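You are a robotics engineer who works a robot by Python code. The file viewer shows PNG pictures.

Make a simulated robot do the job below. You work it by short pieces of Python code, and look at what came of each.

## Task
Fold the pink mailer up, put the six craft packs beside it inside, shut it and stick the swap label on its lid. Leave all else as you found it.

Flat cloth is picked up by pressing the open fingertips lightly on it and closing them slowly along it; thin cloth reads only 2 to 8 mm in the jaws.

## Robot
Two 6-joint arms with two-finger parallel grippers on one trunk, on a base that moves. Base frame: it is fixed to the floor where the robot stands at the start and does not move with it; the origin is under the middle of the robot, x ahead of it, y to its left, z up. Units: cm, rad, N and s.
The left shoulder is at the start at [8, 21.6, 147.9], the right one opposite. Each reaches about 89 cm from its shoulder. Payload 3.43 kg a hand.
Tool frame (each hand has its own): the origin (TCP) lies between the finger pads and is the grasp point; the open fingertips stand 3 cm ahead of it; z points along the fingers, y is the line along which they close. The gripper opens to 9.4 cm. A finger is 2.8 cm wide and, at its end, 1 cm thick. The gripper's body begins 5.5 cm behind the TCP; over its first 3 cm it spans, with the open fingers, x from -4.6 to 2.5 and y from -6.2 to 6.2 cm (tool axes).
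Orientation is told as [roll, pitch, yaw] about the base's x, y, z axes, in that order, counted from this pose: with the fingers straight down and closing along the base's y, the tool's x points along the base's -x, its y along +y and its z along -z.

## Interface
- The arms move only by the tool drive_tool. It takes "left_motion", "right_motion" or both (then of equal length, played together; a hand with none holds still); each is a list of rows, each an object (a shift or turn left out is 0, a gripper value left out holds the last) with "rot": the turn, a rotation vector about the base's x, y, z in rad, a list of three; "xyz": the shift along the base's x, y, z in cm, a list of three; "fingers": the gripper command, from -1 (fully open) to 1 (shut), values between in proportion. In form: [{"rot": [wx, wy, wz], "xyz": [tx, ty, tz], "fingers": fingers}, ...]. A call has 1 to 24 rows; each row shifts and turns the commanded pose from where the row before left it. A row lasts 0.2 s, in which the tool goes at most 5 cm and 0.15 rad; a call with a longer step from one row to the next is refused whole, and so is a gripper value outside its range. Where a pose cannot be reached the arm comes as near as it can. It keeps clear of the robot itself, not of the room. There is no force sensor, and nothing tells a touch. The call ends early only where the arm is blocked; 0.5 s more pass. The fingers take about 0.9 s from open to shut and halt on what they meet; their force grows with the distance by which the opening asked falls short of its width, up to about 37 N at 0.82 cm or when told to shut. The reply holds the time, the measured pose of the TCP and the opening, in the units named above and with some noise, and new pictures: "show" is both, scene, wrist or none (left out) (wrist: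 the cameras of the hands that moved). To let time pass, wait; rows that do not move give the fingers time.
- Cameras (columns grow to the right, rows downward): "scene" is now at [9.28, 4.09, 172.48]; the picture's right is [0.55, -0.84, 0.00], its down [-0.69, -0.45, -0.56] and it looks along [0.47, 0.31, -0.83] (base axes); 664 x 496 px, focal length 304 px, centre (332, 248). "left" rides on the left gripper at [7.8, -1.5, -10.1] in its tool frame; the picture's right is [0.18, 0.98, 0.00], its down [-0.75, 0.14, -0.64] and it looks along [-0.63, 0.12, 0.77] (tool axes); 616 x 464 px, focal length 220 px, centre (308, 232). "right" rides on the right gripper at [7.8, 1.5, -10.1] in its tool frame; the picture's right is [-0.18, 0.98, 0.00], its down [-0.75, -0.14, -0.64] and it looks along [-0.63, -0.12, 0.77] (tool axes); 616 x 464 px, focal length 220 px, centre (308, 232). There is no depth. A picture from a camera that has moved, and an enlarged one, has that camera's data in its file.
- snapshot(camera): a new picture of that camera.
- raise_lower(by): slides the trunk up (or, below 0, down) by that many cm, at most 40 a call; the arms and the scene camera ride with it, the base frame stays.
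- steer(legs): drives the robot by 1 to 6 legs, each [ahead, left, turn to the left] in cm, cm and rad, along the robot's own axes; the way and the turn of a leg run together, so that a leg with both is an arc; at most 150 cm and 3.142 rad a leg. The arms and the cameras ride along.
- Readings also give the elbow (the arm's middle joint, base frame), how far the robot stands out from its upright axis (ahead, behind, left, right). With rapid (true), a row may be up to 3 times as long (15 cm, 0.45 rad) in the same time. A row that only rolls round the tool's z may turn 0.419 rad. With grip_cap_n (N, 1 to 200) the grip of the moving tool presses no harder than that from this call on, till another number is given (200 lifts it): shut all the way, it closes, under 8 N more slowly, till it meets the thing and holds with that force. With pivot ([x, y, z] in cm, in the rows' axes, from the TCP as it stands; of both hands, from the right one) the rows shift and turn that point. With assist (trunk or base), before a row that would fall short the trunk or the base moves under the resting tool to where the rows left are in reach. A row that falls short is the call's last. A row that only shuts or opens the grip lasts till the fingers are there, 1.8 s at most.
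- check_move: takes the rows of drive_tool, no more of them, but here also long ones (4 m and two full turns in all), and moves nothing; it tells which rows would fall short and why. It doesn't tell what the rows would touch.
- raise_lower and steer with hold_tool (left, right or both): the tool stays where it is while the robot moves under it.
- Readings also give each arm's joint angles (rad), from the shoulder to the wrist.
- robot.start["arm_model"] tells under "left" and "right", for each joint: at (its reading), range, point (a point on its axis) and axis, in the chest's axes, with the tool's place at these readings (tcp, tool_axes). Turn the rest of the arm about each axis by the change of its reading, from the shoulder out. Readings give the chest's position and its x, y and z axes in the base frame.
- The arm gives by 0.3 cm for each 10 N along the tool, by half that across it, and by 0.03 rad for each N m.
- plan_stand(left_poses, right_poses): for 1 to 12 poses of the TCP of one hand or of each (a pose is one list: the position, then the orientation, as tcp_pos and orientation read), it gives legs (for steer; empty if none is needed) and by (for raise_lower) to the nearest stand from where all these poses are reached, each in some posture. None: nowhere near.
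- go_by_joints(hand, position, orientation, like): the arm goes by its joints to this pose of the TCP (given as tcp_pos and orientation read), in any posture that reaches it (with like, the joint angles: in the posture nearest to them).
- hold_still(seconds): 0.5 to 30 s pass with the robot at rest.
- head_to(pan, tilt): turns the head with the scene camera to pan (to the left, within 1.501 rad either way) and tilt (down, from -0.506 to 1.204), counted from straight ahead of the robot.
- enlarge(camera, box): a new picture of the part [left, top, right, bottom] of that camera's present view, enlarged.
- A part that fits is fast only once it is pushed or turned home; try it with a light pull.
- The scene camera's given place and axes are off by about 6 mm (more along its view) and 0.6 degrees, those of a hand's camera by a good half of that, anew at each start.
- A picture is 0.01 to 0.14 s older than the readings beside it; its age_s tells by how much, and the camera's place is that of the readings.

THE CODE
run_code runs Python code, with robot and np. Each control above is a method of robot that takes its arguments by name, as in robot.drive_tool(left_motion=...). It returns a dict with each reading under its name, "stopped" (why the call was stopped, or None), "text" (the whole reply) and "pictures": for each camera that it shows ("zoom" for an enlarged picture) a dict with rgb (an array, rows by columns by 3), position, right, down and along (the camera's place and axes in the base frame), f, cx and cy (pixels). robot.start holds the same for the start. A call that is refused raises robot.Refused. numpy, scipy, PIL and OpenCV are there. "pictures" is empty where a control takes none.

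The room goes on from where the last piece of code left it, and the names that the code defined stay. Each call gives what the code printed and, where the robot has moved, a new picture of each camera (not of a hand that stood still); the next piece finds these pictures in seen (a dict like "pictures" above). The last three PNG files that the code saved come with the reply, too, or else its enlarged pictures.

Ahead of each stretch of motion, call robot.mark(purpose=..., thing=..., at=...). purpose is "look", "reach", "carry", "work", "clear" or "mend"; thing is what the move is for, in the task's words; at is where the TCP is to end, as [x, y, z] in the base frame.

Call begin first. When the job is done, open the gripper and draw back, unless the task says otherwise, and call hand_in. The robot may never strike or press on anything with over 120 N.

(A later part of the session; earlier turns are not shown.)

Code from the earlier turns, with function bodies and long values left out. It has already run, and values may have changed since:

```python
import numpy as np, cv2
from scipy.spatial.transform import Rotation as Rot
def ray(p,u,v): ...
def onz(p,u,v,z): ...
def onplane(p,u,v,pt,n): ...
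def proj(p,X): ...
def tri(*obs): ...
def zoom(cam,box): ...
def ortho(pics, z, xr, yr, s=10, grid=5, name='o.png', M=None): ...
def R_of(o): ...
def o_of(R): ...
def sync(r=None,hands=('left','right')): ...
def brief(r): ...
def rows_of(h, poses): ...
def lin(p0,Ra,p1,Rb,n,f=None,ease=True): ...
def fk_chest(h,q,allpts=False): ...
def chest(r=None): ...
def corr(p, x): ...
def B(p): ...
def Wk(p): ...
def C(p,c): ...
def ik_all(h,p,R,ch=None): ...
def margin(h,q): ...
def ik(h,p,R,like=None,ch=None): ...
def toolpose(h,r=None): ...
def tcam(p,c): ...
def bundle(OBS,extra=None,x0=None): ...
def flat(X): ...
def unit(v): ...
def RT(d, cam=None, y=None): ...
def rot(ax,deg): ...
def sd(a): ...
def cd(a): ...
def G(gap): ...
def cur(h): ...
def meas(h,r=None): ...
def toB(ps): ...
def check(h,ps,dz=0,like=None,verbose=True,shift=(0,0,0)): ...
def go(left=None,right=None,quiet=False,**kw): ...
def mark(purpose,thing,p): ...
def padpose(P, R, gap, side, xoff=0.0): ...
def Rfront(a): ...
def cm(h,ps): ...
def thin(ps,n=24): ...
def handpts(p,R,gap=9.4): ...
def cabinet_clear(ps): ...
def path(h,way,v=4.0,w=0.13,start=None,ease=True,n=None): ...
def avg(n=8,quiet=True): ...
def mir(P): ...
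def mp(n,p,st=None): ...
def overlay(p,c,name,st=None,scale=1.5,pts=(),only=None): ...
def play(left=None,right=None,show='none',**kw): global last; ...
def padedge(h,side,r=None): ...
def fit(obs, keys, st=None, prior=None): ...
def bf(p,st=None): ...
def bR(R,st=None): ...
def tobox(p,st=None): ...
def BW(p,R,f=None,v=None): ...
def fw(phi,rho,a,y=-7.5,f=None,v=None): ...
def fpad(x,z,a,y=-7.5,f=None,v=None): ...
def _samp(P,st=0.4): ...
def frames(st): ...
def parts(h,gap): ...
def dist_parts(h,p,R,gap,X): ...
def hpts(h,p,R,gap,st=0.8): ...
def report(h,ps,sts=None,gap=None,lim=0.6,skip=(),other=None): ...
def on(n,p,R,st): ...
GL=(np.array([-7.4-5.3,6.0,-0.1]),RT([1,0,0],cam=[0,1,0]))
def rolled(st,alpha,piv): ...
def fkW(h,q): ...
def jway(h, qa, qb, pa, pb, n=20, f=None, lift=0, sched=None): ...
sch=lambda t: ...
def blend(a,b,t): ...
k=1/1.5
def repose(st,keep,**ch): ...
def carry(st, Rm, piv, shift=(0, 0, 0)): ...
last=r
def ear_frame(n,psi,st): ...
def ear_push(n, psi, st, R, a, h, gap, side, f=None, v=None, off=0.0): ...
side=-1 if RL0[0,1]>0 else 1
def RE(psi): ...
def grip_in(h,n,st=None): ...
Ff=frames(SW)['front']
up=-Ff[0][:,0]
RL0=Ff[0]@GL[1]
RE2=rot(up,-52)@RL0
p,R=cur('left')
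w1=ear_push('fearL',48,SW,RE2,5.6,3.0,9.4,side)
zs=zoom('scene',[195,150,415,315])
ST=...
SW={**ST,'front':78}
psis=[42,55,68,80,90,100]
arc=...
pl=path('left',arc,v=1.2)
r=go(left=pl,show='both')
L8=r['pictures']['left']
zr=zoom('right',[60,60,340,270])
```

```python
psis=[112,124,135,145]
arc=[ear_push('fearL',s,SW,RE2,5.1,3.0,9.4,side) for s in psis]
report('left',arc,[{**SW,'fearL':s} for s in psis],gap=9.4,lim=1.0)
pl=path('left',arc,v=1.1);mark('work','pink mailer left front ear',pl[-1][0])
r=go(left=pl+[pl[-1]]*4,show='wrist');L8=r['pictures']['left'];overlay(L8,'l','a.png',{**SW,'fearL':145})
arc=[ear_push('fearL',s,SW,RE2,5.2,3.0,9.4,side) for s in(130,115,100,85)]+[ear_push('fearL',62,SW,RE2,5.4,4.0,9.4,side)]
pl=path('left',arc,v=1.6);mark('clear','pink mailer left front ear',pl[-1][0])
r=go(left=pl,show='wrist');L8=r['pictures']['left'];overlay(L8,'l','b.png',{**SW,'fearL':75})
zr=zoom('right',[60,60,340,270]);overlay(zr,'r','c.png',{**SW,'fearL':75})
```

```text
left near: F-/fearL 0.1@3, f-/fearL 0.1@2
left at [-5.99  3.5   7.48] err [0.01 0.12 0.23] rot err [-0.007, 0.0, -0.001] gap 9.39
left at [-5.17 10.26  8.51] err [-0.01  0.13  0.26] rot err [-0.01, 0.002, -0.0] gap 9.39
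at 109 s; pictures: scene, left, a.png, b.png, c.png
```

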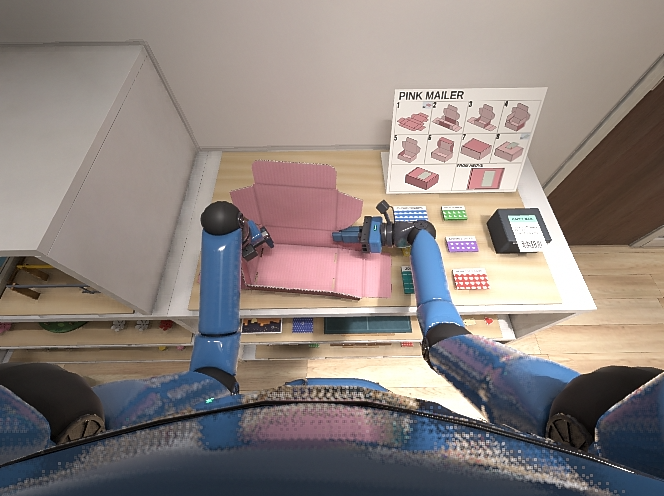

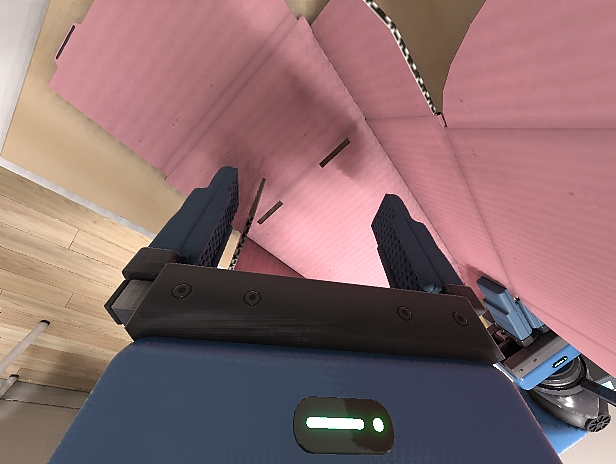

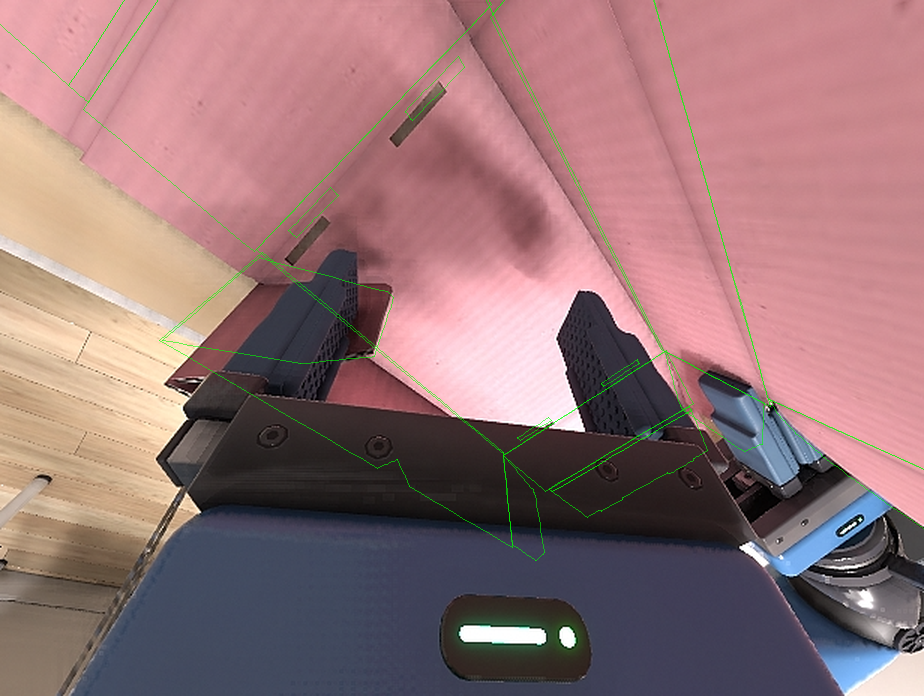

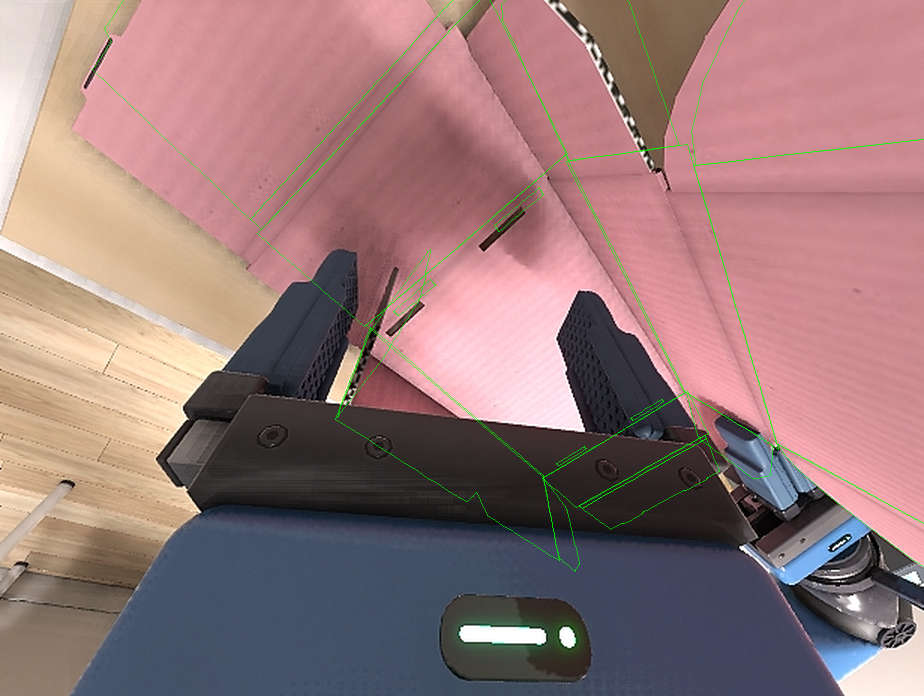

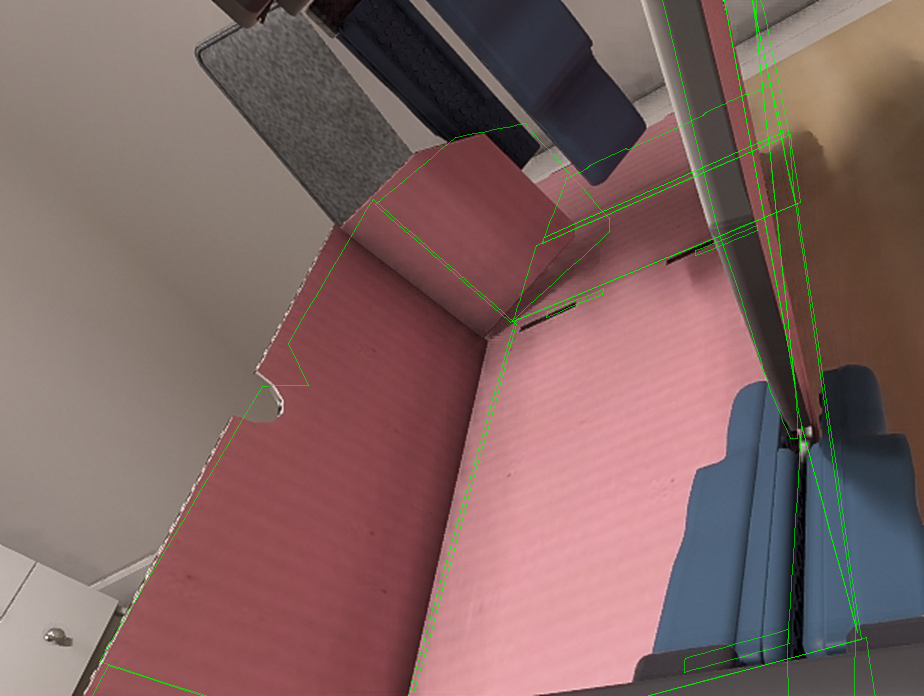

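```python
zs=zoom('scene',[195,150,415,315])
ST=fit([(L8,'l','base',(5.46,10.92),520*k,207*k),(L8,'l','base',(2.41,10.48),484*k,251*k),(L8,'l','base',(-2.41,10.92),420*k,301*k),(L8,'l','base',(-5.46,10.48),391*k,337*k),(L8,'l','outL',(-7.53,18.73),248*k,269*k),(L8,'l','inL',(-6.8,26.48),73*k,130*k),(L8,'l','outL',(7.53,18.73),454*k,25*k),(L8,'l','back',(14.83,11.07),664*k,170*k),(L8,'l','bearL',(14.2,15.5),580*k,38*k),
(zr,'r','base',(-5.46,10.48),521*k,331*k),(zr,'r','base',(2.41,10.48),667*k,265*k),(zr,'r','front',(-14.68,11.07),333*k,226*k),(zr,'r','front',(-14.68,1.12),257*k,372*k),(zr,'r','fearL',(-12.9,18),483*k,134*k),(zr,'r','fearL',(-14.2,15.5),415*k,152*k),(zr,'r','fearL',(-8.1,18),574*k,226*k)],
['x','y','z','yaw','pitch','roll','back','front','outL','fearL','bearL'],{**ST,'front':78,'fearL':68,'yaw':-5,'lid':-2})
overlay(zs,'s','c.png')
Fb=frames(ST)['base']
def Rback(beta,tilt=0,yaw=0): return Fb[0]@rot([0,0,1],yaw)@rot([0,1,0],-tilt)@RT([0,-cd(beta),-sd(beta)],cam=[0,1,0])
for beta,tilt,a,h in[(52,0,5.0,3.0),(52,10,5,3),(58,15,5.2,3.2),(48,10,4.6,3)]:
    Rk=Rback(beta,tilt);ps=[-8,10,30,50,70,90,110,125,140]
    arc=[ear_push('bearL',s,ST,Rk,a,h,0,0,f=1.0) for s in ps];print(beta,tilt,a,h)
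    check('left',arc,like=[0,0,0,1.5,0,-1.5,-1.5]);report('left',arc,[{**ST,'bearL':s} for s in ps],gap=.1,lim=1.2)
```

```text
{'x': -6.26, 'y': -0.79, 'z': 0.08, 'yaw': -5.27, 'pitch': -0.47, 'roll': 0.69, 'back': 78.06, 'front': 76.98, 'outL': 0.71, 'fearL': 68.37, 'bearL': 1.1} res cm [0.06, -0.03, -0.01, 0.0, -0.01, -0.01, 0.02, -0.03, -0.03, 0.1, 0.04, -0.02, -0.05, -0.17, -0.14, -0.12, 0.19, 0.16, -0.1, 0.12, -0.02, -0.01, 0.11, -0.11, -0.06, -0.03, -0.02, 0.06, -0.03, 0.11, -0.04, -0.05]
52 0 5.0 3.0
left rows 9 margin (np.float64(0.05), 'row', 4, 'joint', 6) max joint step 0.1 wrist dist 62.8 end q [ 0.23  0.28  0.    1.49  0.66 -1.91 -1.69]
left near: F-/bearL -0.5@1, f-/bearL -0.4@0, rail/wingL -0.1@8, f+/bearL 0.1@5, F+/bearL 0.5@0, body/wingL 1.1@8
52 10 5 3
left rows 9 margin (np.float64(0.15), 'row', 5, 'joint', 6) max joint step 0.09 wrist dist 60.6 end q [ 0.25  0.2   0.    1.6   0.69 -1.8  -1.79]
left near: F-/bearL -0.8@1, f-/bearL -0.5@0, F+/bearL 0.0@0, f+/bearL 0.1@5, rail/wingL 0.9@8
58 15 5.2 3.2
left rows 9 margin (np.float64(0.21), 'row', 4, 'joint', 6) max joint step 0.08 wrist dist 57.8 end q [ 0.22  0.13  0.    1.72  0.61 -1.73 -1.8 ]
left near: F-/bearL -0.6@1, f-/bearL -0.5@0, F+/bearL -0.2@0, f+/bearL 0.1@0, bulge/wingL 0.8@0
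48 10 4.6 3
left rows 9 margin (np.float64(0.15), 'row', 5, 'joint', 6) max joint step 0.09 wrist dist 61.5 end q [ 0.28  0.22  0.    1.53  0.75 -1.8  -1.83]
left near: F-/bearL -0.8@1, f-/bearL -0.5@0, F+/bearL 0.0@0, f+/bearL 0.1@5, rail/wingL 0.6@8, neck/cabinet 0.8@2
at 109 s; pictures: c.png
```

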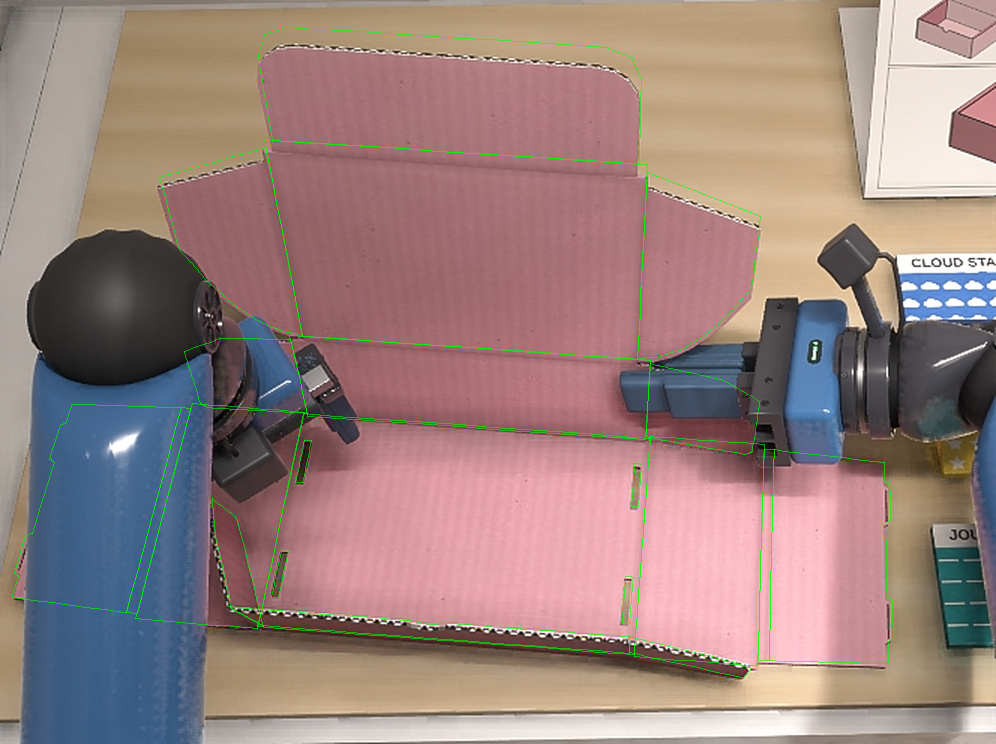

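```python
ST['lid']=0
Rk=Rback(55,13)
w0=ear_push('bearL',0,ST,Rk,5.1,3.0,0,0,f=None,off=1.3)
p,R=cur('left')
wA=(w0[0]-Rk[:,2]*5.6+Fb[0]@[0.4,-0.5,0],Rk,None)
Rm=Rot.from_rotvec(0.6*Rot.from_matrix(Rk@R.T).as_rotvec()).as_matrix()@R
pl_a=path('left',[(p+[-0.3,0.6,4.2],R,None,2),(wA[0]+Fb[0]@[-6,0.5,0.8],Rm,1.0),(wA[0]+Fb[0]@[-3,0,0],Rk,None),wA,(*w0[:2],None,1.6)],v=2.5,w=.12)
ps=[5,20,35,50,65,80,95]
arc=[ear_push('bearL',s,ST,Rk,5.1,3.0,0,0,off=.3*(s<40)) for s in ps];pl_b=path('left',arc,v=1.3,start=pl_a[-1][:2])
check('left',pl_a+pl_b);print(len(pl_a),cm('left',thin(pl_a+pl_b)));report('left',pl_a,ST,lim=1.3)
report('left',pl_a[:8],ST,lim=1.3,gap=9.4)
```

```text
left rows 26 margin (np.float64(0.03), 'row', 6, 'joint', 6) max joint step 0.1 wrist dist 59.9 end q [ 0.33  0.18  0.    1.65  0.66 -1.82 -1.88]
17 every row is in reach
left near: F-/bearL -0.3@16, neck/cabinet 0.2@11, f-/bearL 0.4@14, f-/fearL 0.8@0, cam/cabinet 1.0@10, F-/fearL 1.1@0, bulge/wingL 1.2@16
left near: f-/fearL 0.8@0, F-/fearL 1.1@0
at 109 s; pictures: scene
```

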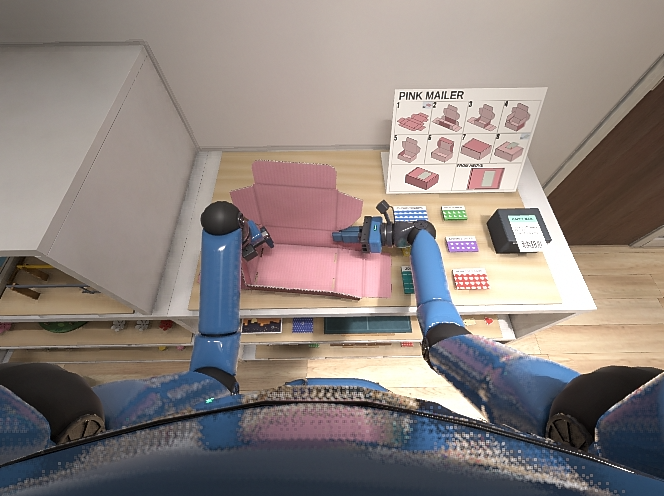

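```python
def tipp(P,R,st=None):
    F=frames(st or ST)['base'];return F[0]@np.array(P,float)+F[1]-3*R[:,2]
RkA=Rback(60,10);Rk0=Rback(56,8)
w0=ear_push('bearL',0,ST,Rk0,5.1,3.0,0,0,off=1.9)
Rm=Rot.from_rotvec(0.6*Rot.from_matrix(RkA@R.T).as_rotvec()).as_matrix()@R
pl_a=path('left',[(p+[-0.3,0.6,4.2],R,None,2),(tipp([3.5,16,9],Rm),Rm,1.0),(tipp([7.5,17.6,8.7],RkA),RkA,None),(tipp([11.6,17.7,8.3],RkA),RkA,None),(*w0[:2],None,1.6)],v=2.5,w=.12)
arc=[ear_push('bearL',s,ST,Rback(56,8+min(s,60)/10),5.1,3.0,0,0,off=.3*(s<40)) for s in ps];pl_b=path('left',arc,v=1.3,start=pl_a[-1][:2])
check('left',pl_a+pl_b);print(len(pl_a),cm('left',thin(pl_a+pl_b)));report('left',pl_a,ST,lim=1.5)
report('left',arc,[{**ST,'bearL':s} for s in ps],gap=.1,lim=1.5)
```

```text
left rows 28 margin (np.float64(-0.01), 'row', 7, 'joint', 6) max joint step 0.11 wrist dist 61.2 end q [ 0.33  0.16  0.    1.67  0.65 -1.8  -1.88]
18 every row is in reach
left near: F-/bearL 0.5@17, f-/fearL 0.8@0, bulge/wingL 1.0@16, F-/fearL 1.1@0, f-/bearL 1.3@16
left near: F-/bearL -0.7@0, f-/bearL -0.0@0, f+/bearL 0.2@6, F+/bearL 0.7@0, bulge/wingL 1.0@0
at 109 s; pictures: scene
```

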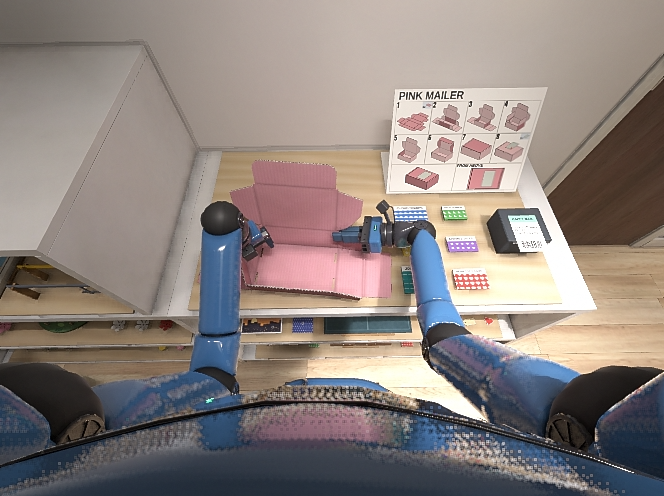

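```python
Rm2=rot([0,1,0],-8)@Rm;RkB=Rback(60,15)
pl_a=path('left',[(p+[-0.3,0.6,4.2],R,None,2),(tipp([3.5,16,9],Rm2),Rm2,1.0),(tipp([7.5,17.6,8.7],RkB),RkB,None),(tipp([11.8,17.7,8.3],RkA),RkA,None),(*w0[:2],None,1.6)],v=2.5,w=.12)
q=check('left',pl_a+pl_b);report('left',pl_a,ST,lim=1.5)
mark('reach','pink mailer left back ear',pl_a[-1][0])
r=go(left=pl_a,show='wrist');overlay(r['pictures']['left'],'l','a.png')
mark('work','pink mailer left back ear',pl_b[-1][0])
r=go(left=pl_b,show='both');L8=r['pictures']['left'];overlay(L8,'l','b.png',{**ST,'bearL':95})
print('right err',meas('right')[0]-cur('right')[0],last['right_finger_gap'])
zs=zoom('scene',[195,150,415,315]);overlay(zs,'s','c.png',{**ST,'bearL':95})
```

```text
left rows 28 margin (np.float64(0.05), 'row', 2, 'joint', 6) max joint step 0.13 wrist dist 61.2 end q [ 0.33  0.16  0.    1.67  0.65 -1.8  -1.88]
left near: F-/bearL 0.5@17, f-/fearL 0.8@0, bulge/wingL 1.0@16, F-/fearL 1.1@0, f-/bearL 1.3@16
left at [ 6.19 16.06  4.98] err [-0.02  0.14 -0.02] rot err [-0.008, 0.002, 0.002] gap 0.07
left at [-2.78 12.61  6.58] err [-0.04  0.11 -0.01] rot err [-0.006, 0.001, 0.003] gap 0.07
right err [-0.11 -0.04  0.17] 0.61
at 116 s; pictures: scene, left, a.png, b.png, c.png
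```

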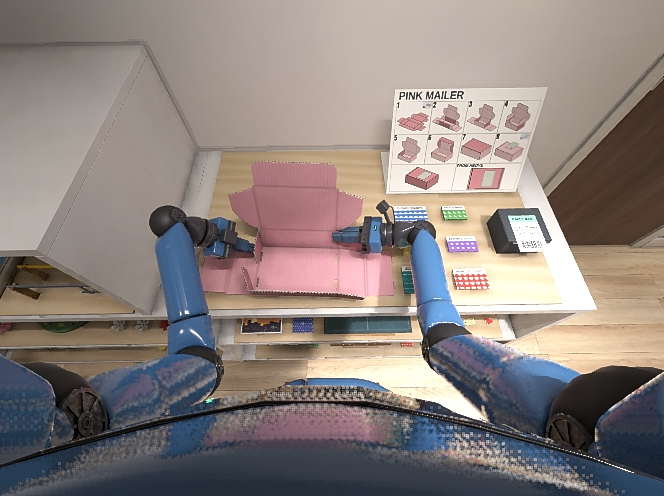

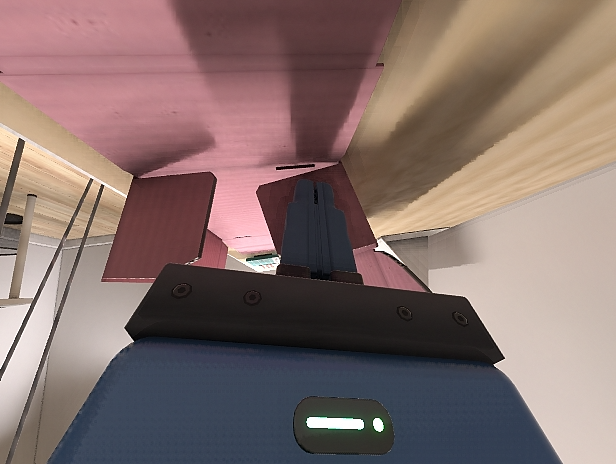

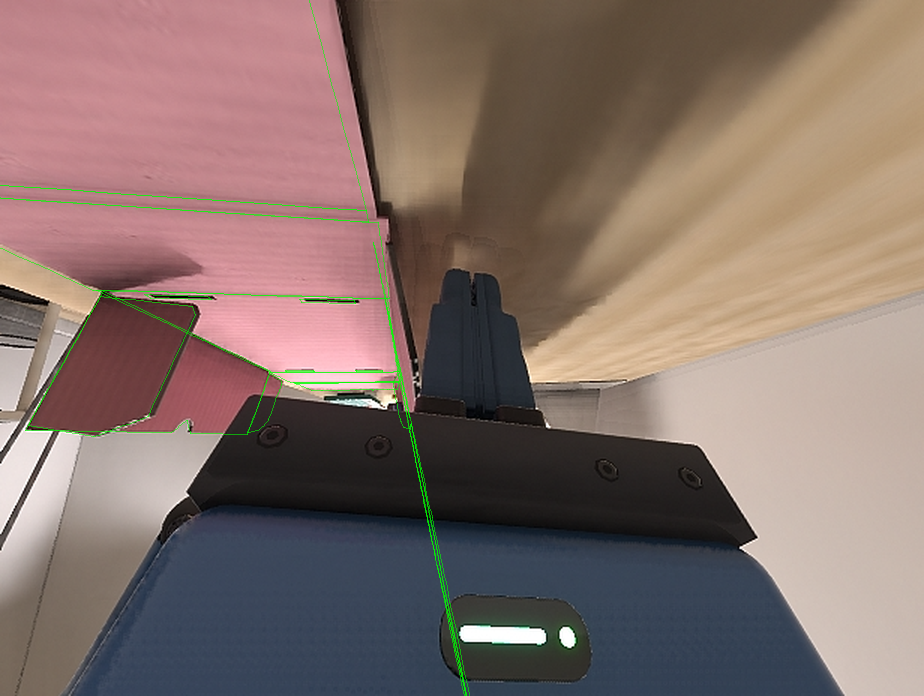

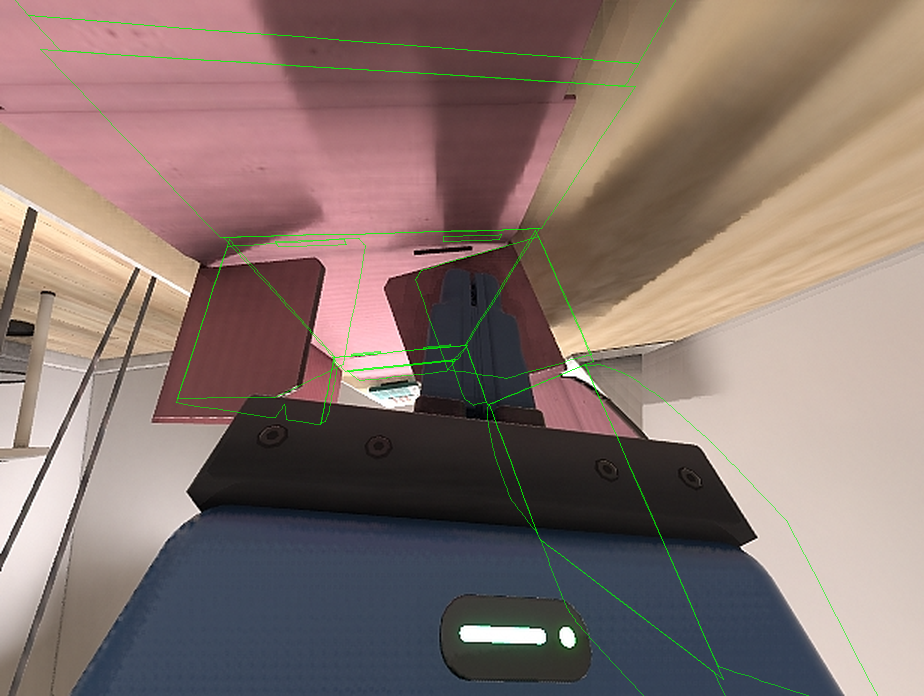

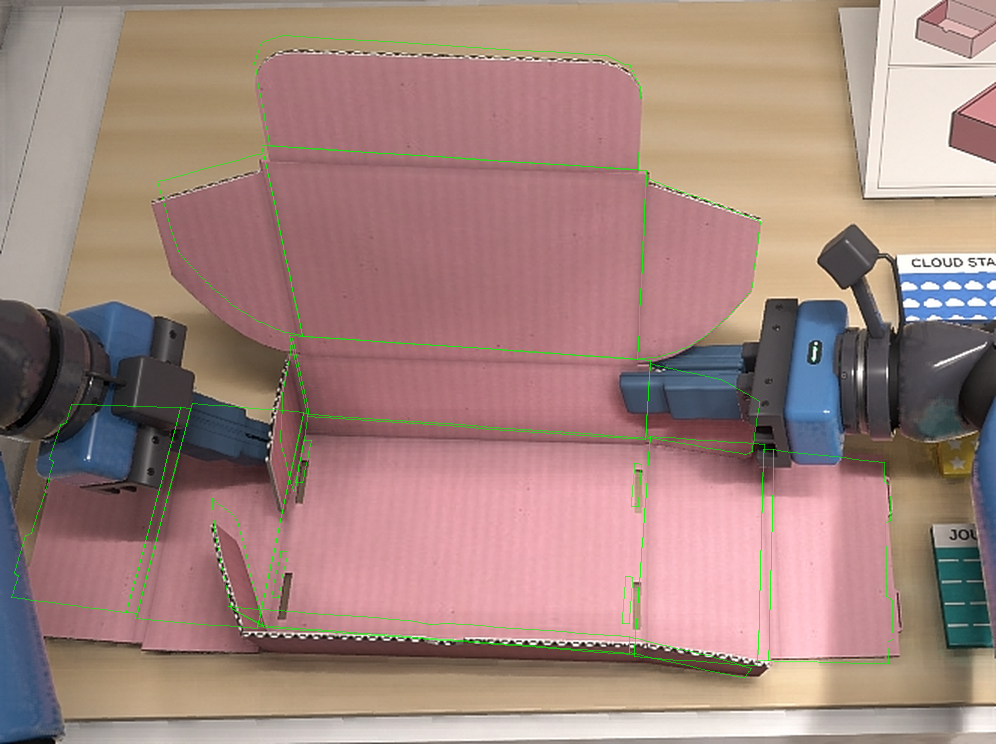

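```python
ST=fit([(zs,'s','wingR',(26.2,-16.6),761*k,219*k),(zs,'s','lid',(29.15,-10.28),648*k,172*k),(zs,'s','lid',(29.15,10.28),260*k,160*k),(zs,'s','wingL',(26.2,16.6),151*k,203*k),(zs,'s','back',(14.83,11.07),289*k,354*k),
(zs,'s','base',(5.46,-10.92),642*k,469*k),(zs,'s','base',(-5.46,-10.92),640*k,629*k),(zs,'s','base',(2.41,10.92),297*k,503*k),(zs,'s','base',(-5.46,10.92),280*k,619*k),(zs,'s','inR',(-6.8,-26.48),899*k,656*k),(zs,'s','outL',(-7.53,18.73),141*k,649*k),(zs,'s','front',(-14.68,11.07),243*k,633*k),(zs,'s','fearL',(-12.9,18),214*k,524*k),
(L8,'l','base',(5.46,10.92),471*k,246*k),(L8,'l','base',(2.41,10.48),414*k,255*k),(L8,'l','outL',(7.53,18.73),575*k,95*k),(L8,'l','front',(-14.68,11.07),152*k,422*k),(L8,'l','bearL',(8.1,18),385*k,288*k),(L8,'l','fearL',(-8.1,18),324*k,268*k)],
['x','y','z','yaw','pitch','roll','back','lid','front','outL','fearL','bearL'],{**ST,'bearL':93,'yaw':-2})
print(grip_in('right','back'))
zr=zoom('right',[230,110,380,260])
Rk=cur('left')[1]
ps=[100,112,124,134,143]
arc=[ear_push('bearL',s,ST,Rk,4.8,3.0,0,0) for s in ps];pl_b=path('left',arc,v=1.1)
print(cur('left')[0],[np.round(a[0],1).tolist() for a in arc]);print(cm('left',pl_b))
report('left',arc,[{**ST,'bearL':s} for s in ps],gap=.1,lim=1.5)
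```

```text
{'x': -7.23, 'y': -1.21, 'z': 0.27, 'yaw': -1.87, 'pitch': -0.04, 'roll': 1.69, 'back': 77.88, 'lid': -0.19, 'front': 76.41, 'outL': -0.3, 'fearL': 67.51, 'bearL': 89.92} res cm [0.09, 0.03, 0.08, 0.02, -0.03, 0.03, 0.04, -0.09, -0.19, -0.04, 0.11, -0.02, 0.14, -0.03, -0.08, -0.06, -0.1, 0.03, 0.17, -0.02, 0.02, 0.01, -0.05, -0.04, 0.07, -0.02, 0.08, -0.11, -0.02, -0.11, 0.02, 0.0, -0.06, 0.0, -0.06, 0.02, -0.07, -0.05]
(array([ 13.75, -12.63,   0.24]), array([[ 0.97,  0.04, -0.23],
       [ 0.23, -0.17,  0.96],
       [ 0.  , -0.98, -0.17]]))
[-2.74 12.5   6.59] [[-4.2, 11.9, 6.9], [-4.2, 10.9, 6.9], [-4.0, 9.8, 6.8], [-3.7, 9.0, 6.7], [-3.2, 8.2, 6.6]]
every row is in reach
left near: f+/bearL 0.2@1, f-/bearL 0.4@0, rail/wingL 0.7@4, F+/bearL 1.3@4
at 116 s; pictures: scene, 258_zoom.png
```

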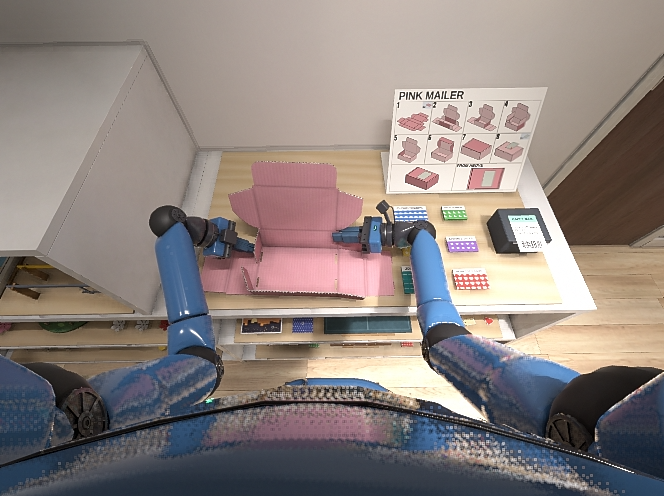

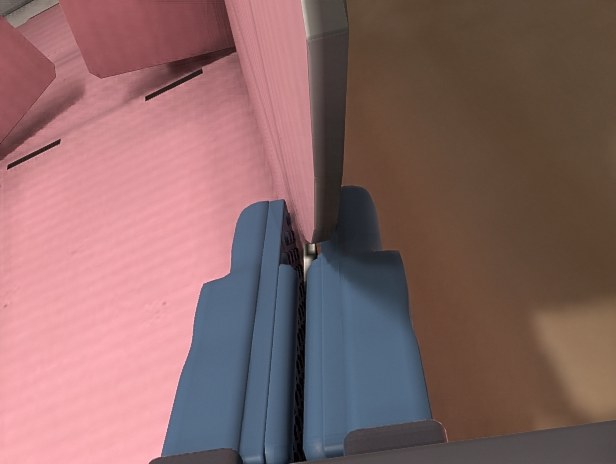

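```python
mark('work','pink mailer left back ear',pl_b[-1][0])
r=go(left=pl_b+[pl_b[-1]]*4,show='both');overlay(r['pictures']['left'],'l','a.png',{**ST,'bearL':143})
arc=[ear_push('bearL',s,ST,Rk,4.8,3.0,0,0) for s in(130,115,100,85)]+[ear_push('bearL',62,ST,Rk,5.0,3.6,0,0)]
pl=path('left',arc,v=1.6);mark('clear','pink mailer left back ear',pl[-1][0])
r=go(left=pl,show='both');L8=r['pictures']['left'];overlay(L8,'l','b.png',{**ST,'bearL':70})
zs=zoom('scene',[195,150,415,315]);overlay(zs,'s','c.png',{**ST,'bearL':70})
```

```text
left at [-3.24  8.4   6.68] err [-0.    0.15  0.09] rot err [-0.007, 0.003, 0.001] gap 0.07
left at [-2.49 15.34  7.27] err [ 0.1   0.2  -0.05] rot err [-0.007, 0.003, 0.0] gap 0.07
at 119 s; pictures: scene, left, a.png, b.png, c.png
```

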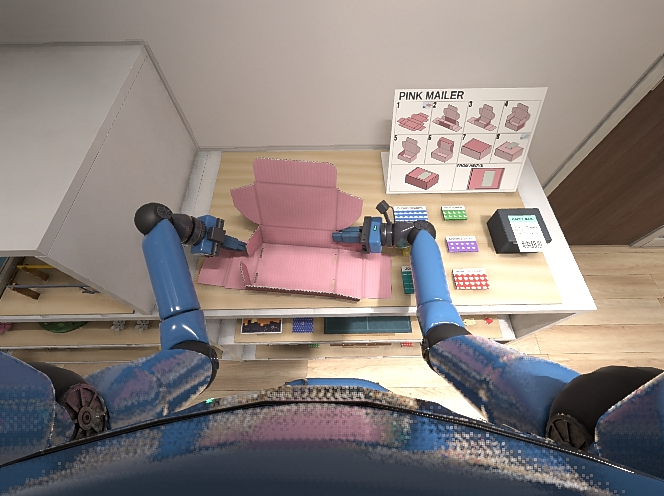

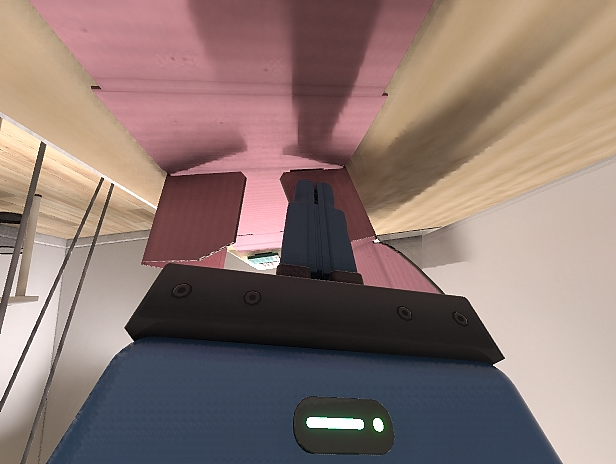

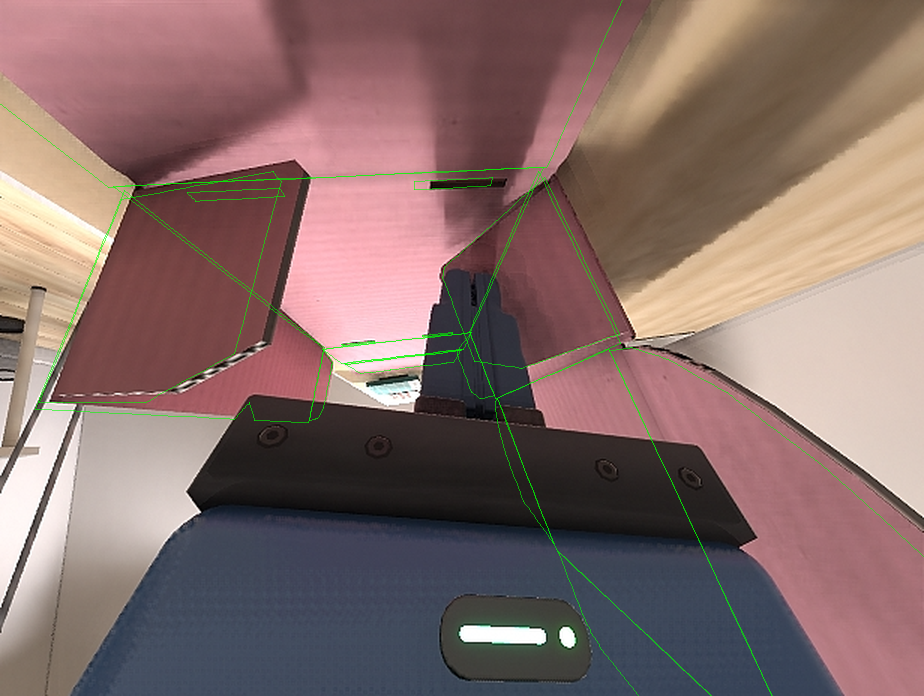

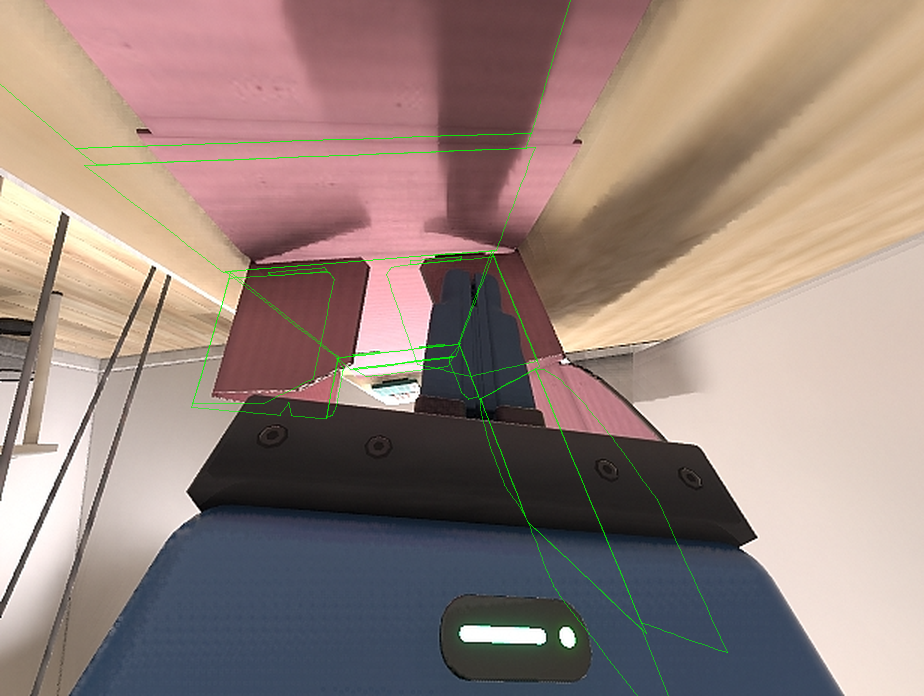

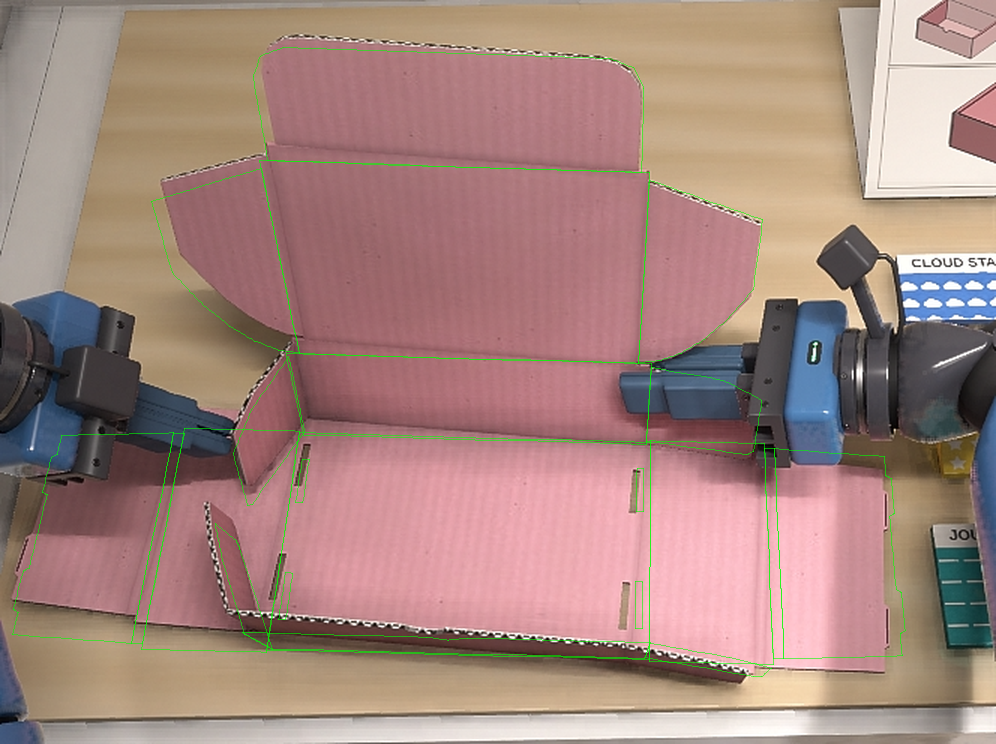

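```python
ST=fit([(zs,'s','wingR',(26.2,-16.6),762*k,224*k),(zs,'s','lid',(29.15,-10.28),648*k,172*k),(zs,'s','lid',(29.15,10.28),267*k,145*k),(zs,'s','wingL',(26.2,16.6),161*k,181*k),(zs,'s','back',(14.83,11.07),294*k,339*k),
(zs,'s','base',(5.46,-10.92),640*k,470*k),(zs,'s','base',(-5.46,-10.92),627*k,630*k),(zs,'s','base',(2.41,10.92),295*k,487*k),(zs,'s','base',(-5.46,10.92),269*k,599*k),(zs,'s','inR',(-6.8,-26.48),885*k,672*k),(zs,'s','inL',(-6.8,26.48),12*k,600*k),(zs,'s','outL',(-7.53,18.73),134*k,623*k),(zs,'s','front',(-14.68,11.07),228*k,613*k),(zs,'s','fearL',(-12.9,18),208*k,503*k),(zs,'s','bearL',(12.9,18),235*k,455*k),
(L8,'l','outL',(7.53,18.73),581*k,140*k),(L8,'l','outL',(-7.53,18.73),136*k,128*k),(L8,'l','front',(-14.68,11.07),212*k,396*k),(L8,'l','bearL',(8.1,18),420*k,265*k),(L8,'l','fearL',(-8.1,18),369*k,266*k),(L8,'l','back',(14.83,11.07),566*k,361*k)],
['x','y','z','yaw','pitch','roll','back','lid','front','outL','fearL','bearL'],{**ST,'bearL':65,'yaw':-5})
print(grip_in('right','back'))
pR,RR=cur('right');Fb=frames(ST)['base'];ax=Fb[0][:,0]
ST7,mv=carry(ST,rot(ax,7.5-ST['roll']),mp('base',(7.4,-18.5,-.2)),[0,0,0.15])
ST7=repose(ST7,(7.4,0,0),pitch=-3);ST7['back']=ST['back']-3;ST7['outR']=4
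pr=path('right',[(*mv(pR,RR),None)],v=.5,w=.025);check('right',pr);report('right',pr[-1:],ST7,lim=1.2,skip=('back','bearR','lid','wingR'))
print('edge',mp('inL',[(-6.8,26.48),(0,26.48),(6.8,26.48)],ST7))
```

```text
{'x': -6.46, 'y': -0.77, 'z': 0.1, 'yaw': -5.7, 'pitch': -0.2, 'roll': 0.92, 'back': 80.74, 'lid': -4.93, 'front': 75.97, 'outL': -0.4, 'fearL': 67.48, 'bearL': 73.82} res cm [0.08, 0.08, 0.12, 0.01, -0.05, -0.06, 0.0, -0.02, -0.26, 0.1, 0.13, -0.09, 0.09, -0.11, 0.04, -0.22, 0.06, -0.04, 0.16, -0.09, -0.0, -0.1, 0.05, -0.19, -0.05, -0.16, 0.07, -0.11, 0.25, -0.79, 0.0, -0.05, -0.24, -0.1, -0.18, -0.15, -0.38, -0.2, -0.13, -0.07, -0.54, -0.05]
(array([ 13.74, -12.6 ,  -0.21]), array([[ 0.97, -0.01, -0.23],
       [ 0.23, -0.1 ,  0.97],
       [-0.03, -0.99, -0.1 ]]))
right rows 6 margin (np.float64(0.53), 'row', 5, 'joint', 6) max joint step 0.02 wrist dist 62.6 end q [ 0.06  0.29  0.    1.05  1.47 -1.47  1.53]
right near: nothing
edge [[-10.8   25.88   5.  ]
 [ -4.04  25.21   5.35]
 [  2.72  24.53   5.71]]
at 119 s; pictures: none, as the robot has not moved
```

```python
def Rside(a,fw_=15,sy=1,st=None):
    return rot([0,0,1],(st or ST)['yaw'])@rot([0,1,0],-fw_)@RT([0,-sy*sd(a),-cd(a)],cam=[-1,0,0])
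def st_roll(al):
    t=(al-ST['roll'])/(7.5-ST['roll']);return blend(ST,ST7,t)
def lift_pose(sg,al,a,s,drift,fw_=15):
    st={**st_roll(al),'outL':sg};F=frames(st)['inL'];E=F[0]@np.array([0,26.48,-.2])+F[1];R=Rside(a,fw_)
    tip=E+1.55*R[:,1]+s*R[:,2]-drift*F[0][:,1]
    return (tip-3*R[:,2],R,None),st
STG=[(0,7.5,8,3.8,-.8),(0,7.5,8,3.8,.2),(10,7.5,12,3.9,.45),(22,6,18,4.1,.6),(35,3.5,23,4.3,.6),(50,1.5,23,4.3,.3),(68,ST['roll'],16,4.0,0,18),(86,ST['roll'],5,3.8,0,22)]
LP=[lift_pose(*s) for s in STG];w0=LP[0][0]
p,R=cur('left');Rm=Rot.from_rotvec(0.55*Rot.from_matrix(w0[1]@R.T).as_rotvec()).as_matrix()@R
pl=path('left',[(p+[-1,2.0,3.5],Rot.from_rotvec(0.12*Rot.from_matrix(w0[1]@R.T).as_rotvec()).as_matrix()@R,None),(np.array([-4.5,21.5,11.5]),Rm,None),(w0[0]+[-1,-1,6.8],w0[1],None),(w0[0]-w0[1][:,2]*3.5+[0,-.3,0],w0[1],None,2),(*w0[:2],None,1.3)],v=2.5,w=.125)
pr=path('right',[(*mv(pR,RR),None)],v=.5,w=.025,n=12)
sts=[blend(ST,ST7,min(1,(i+1)/12)) for i in range(len(pl))]
check('left',pl+[x[0] for x in LP]);print(len(pl),cm('left',thin(pl+[x[0] for x in LP[1:]])));report('left',pl,sts,lim=1.5)
report('left',[x[0] for x in LP],[x[1] for x in LP],lim=1.5)
for x in LP: print(x[0][0]+3*x[0][1][:,2])
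```

```text
left rows 27 margin (np.float64(0.07), 'row', 24, 'joint', 6) max joint step 0.24 wrist dist 50.9 end q [ 0.13  0.04  0.    2.16  0.17 -1.84 -0.15]
19 every row is in reach
left near: F-/inL 0.6@17, f-/inL 1.0@14, neck/cabinet 1.0@15, f-/bearL 1.1@0, f+/board 1.2@18, rail/cabinet 1.3@15, body/cabinet 1.4@15, f-/board 1.4@18, f+/bearL 1.4@0
left near: F-/inL -0.5@3, neck/cabinet 0.2@4, f-/inL 0.5@7, f+/board 1.1@1, F+/inL 1.1@3, f-/board 1.2@1
[-2.84 26.91  1.52]
[-2.93 25.92  1.39]
[-3.12 24.85  3.7 ]
[-3.24 23.27  5.15]
[-3.27 21.47  6.  ]
[-3.35 19.41  7.6 ]
[-3.48 16.29 10.2 ]
[-3.71 12.5  11.65]
at 119 s; pictures: scene
```

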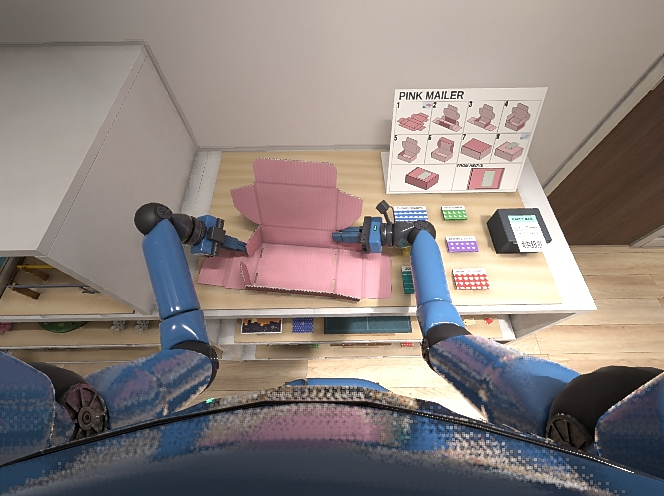

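```python
ST0=dict(ST)
ST7,mv=carry(ST0,rot(ax,7.5-ST0['roll']),mp('base',(7.4,-18.5,-.2),ST0),[0,-1.0,0.15])
ST7=repose(ST7,(7.4,0,0),pitch=-3);ST7['back']=ST0['back']-3;ST7['outR']=4
ST0s={**ST0,'y':ST0['y']-1.0}
def st_roll(al):
    t=(al-ST0['roll'])/(7.5-ST0['roll']);return blend(ST0s,ST7,t)
STG=[(0,7.5,6,3.8,-.8),(0,7.5,7,3.8,.2),(10,7.5,11,3.9,.45),(22,6,16,4.1,.6),(35,3.5,20,4.3,.6),(50,1.5,21,4.3,.3),(68,ST0['roll'],16,4.0,0,18),(86,ST0['roll'],5,3.8,0,22)]
LP=[lift_pose(*s) for s in STG];w0=LP[0][0]
p,R=cur('left')
def Rt(Ra,Rb,t): return Rot.from_rotvec(t*Rot.from_matrix(Rb@Ra.T).as_rotvec()).as_matrix()@Ra
pl=path('left',[(p+[-1,1.5,3.5],Rt(R,w0[1],.12),None),(np.array([-4.5,20.5,11.5]),Rt(R,w0[1],.55),None),(w0[0]+[-1,-1.2,6.8],w0[1],None),(w0[0]-w0[1][:,2]*4.2+[0,-.4,0],w0[1],None,2)],v=2.5,w=.125)
pr=path('right',[(*mv(pR,RR),None)],v=.5,w=.025,n=12)
sts=[blend(ST0,ST7,min(1,(i+1)/12)) for i in range(len(pl))]
check('left',pl+[x[0] for x in LP]);print(len(pl),cm('left',thin(pl+[x[0] for x in LP])));report('left',pl,sts,lim=2.2)
report('left',[x[0] for x in LP],[x[1] for x in LP],lim=2.2)
mark('reach','pink mailer left side wall',w0[0])
r=go(left=pl,right=pr,show='both');ST=dict(ST7)
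L8=r['pictures']['left'];R8=r['pictures']['right'];overlay(L8,'l','a.png');overlay(R8,'r','b.png')
zs=zoom('scene',[175,150,415,330]);overlay(zs,'s','c.png')
```

```text
left rows 24 margin (np.float64(0.08), 'row', 21, 'joint', 6) max joint step 0.24 wrist dist 50.5 end q [ 0.1   0.04  0.    2.16  0.16 -1.83 -0.13]
16 every row is in reach
left near: f-/inL 1.0@15, f-/bearL 1.1@0, f+/bearL 1.3@0, f+/inL 1.8@14
left near: F-/inL -0.5@3, f-/inL 0.5@7, f+/board 1.1@1, F+/inL 1.1@3, f-/board 1.2@1, f+/inL 1.5@7, f+/top 1.8@1, f-/top 1.9@1, neck/cabinet 2.2@3
left at [-4.67 26.73  8.65] err [-0.06  0.15  0.18] rot err [0.0, -0.006, 0.006] gap 0.07
right at [  0.77 -15.87   6.69] err [-0.    0.12  0.  ] rot err [-0.002, -0.001, 0.005] gap 0.61
at 123 s; pictures: scene, right, left, a.png, b.png, c.png
```

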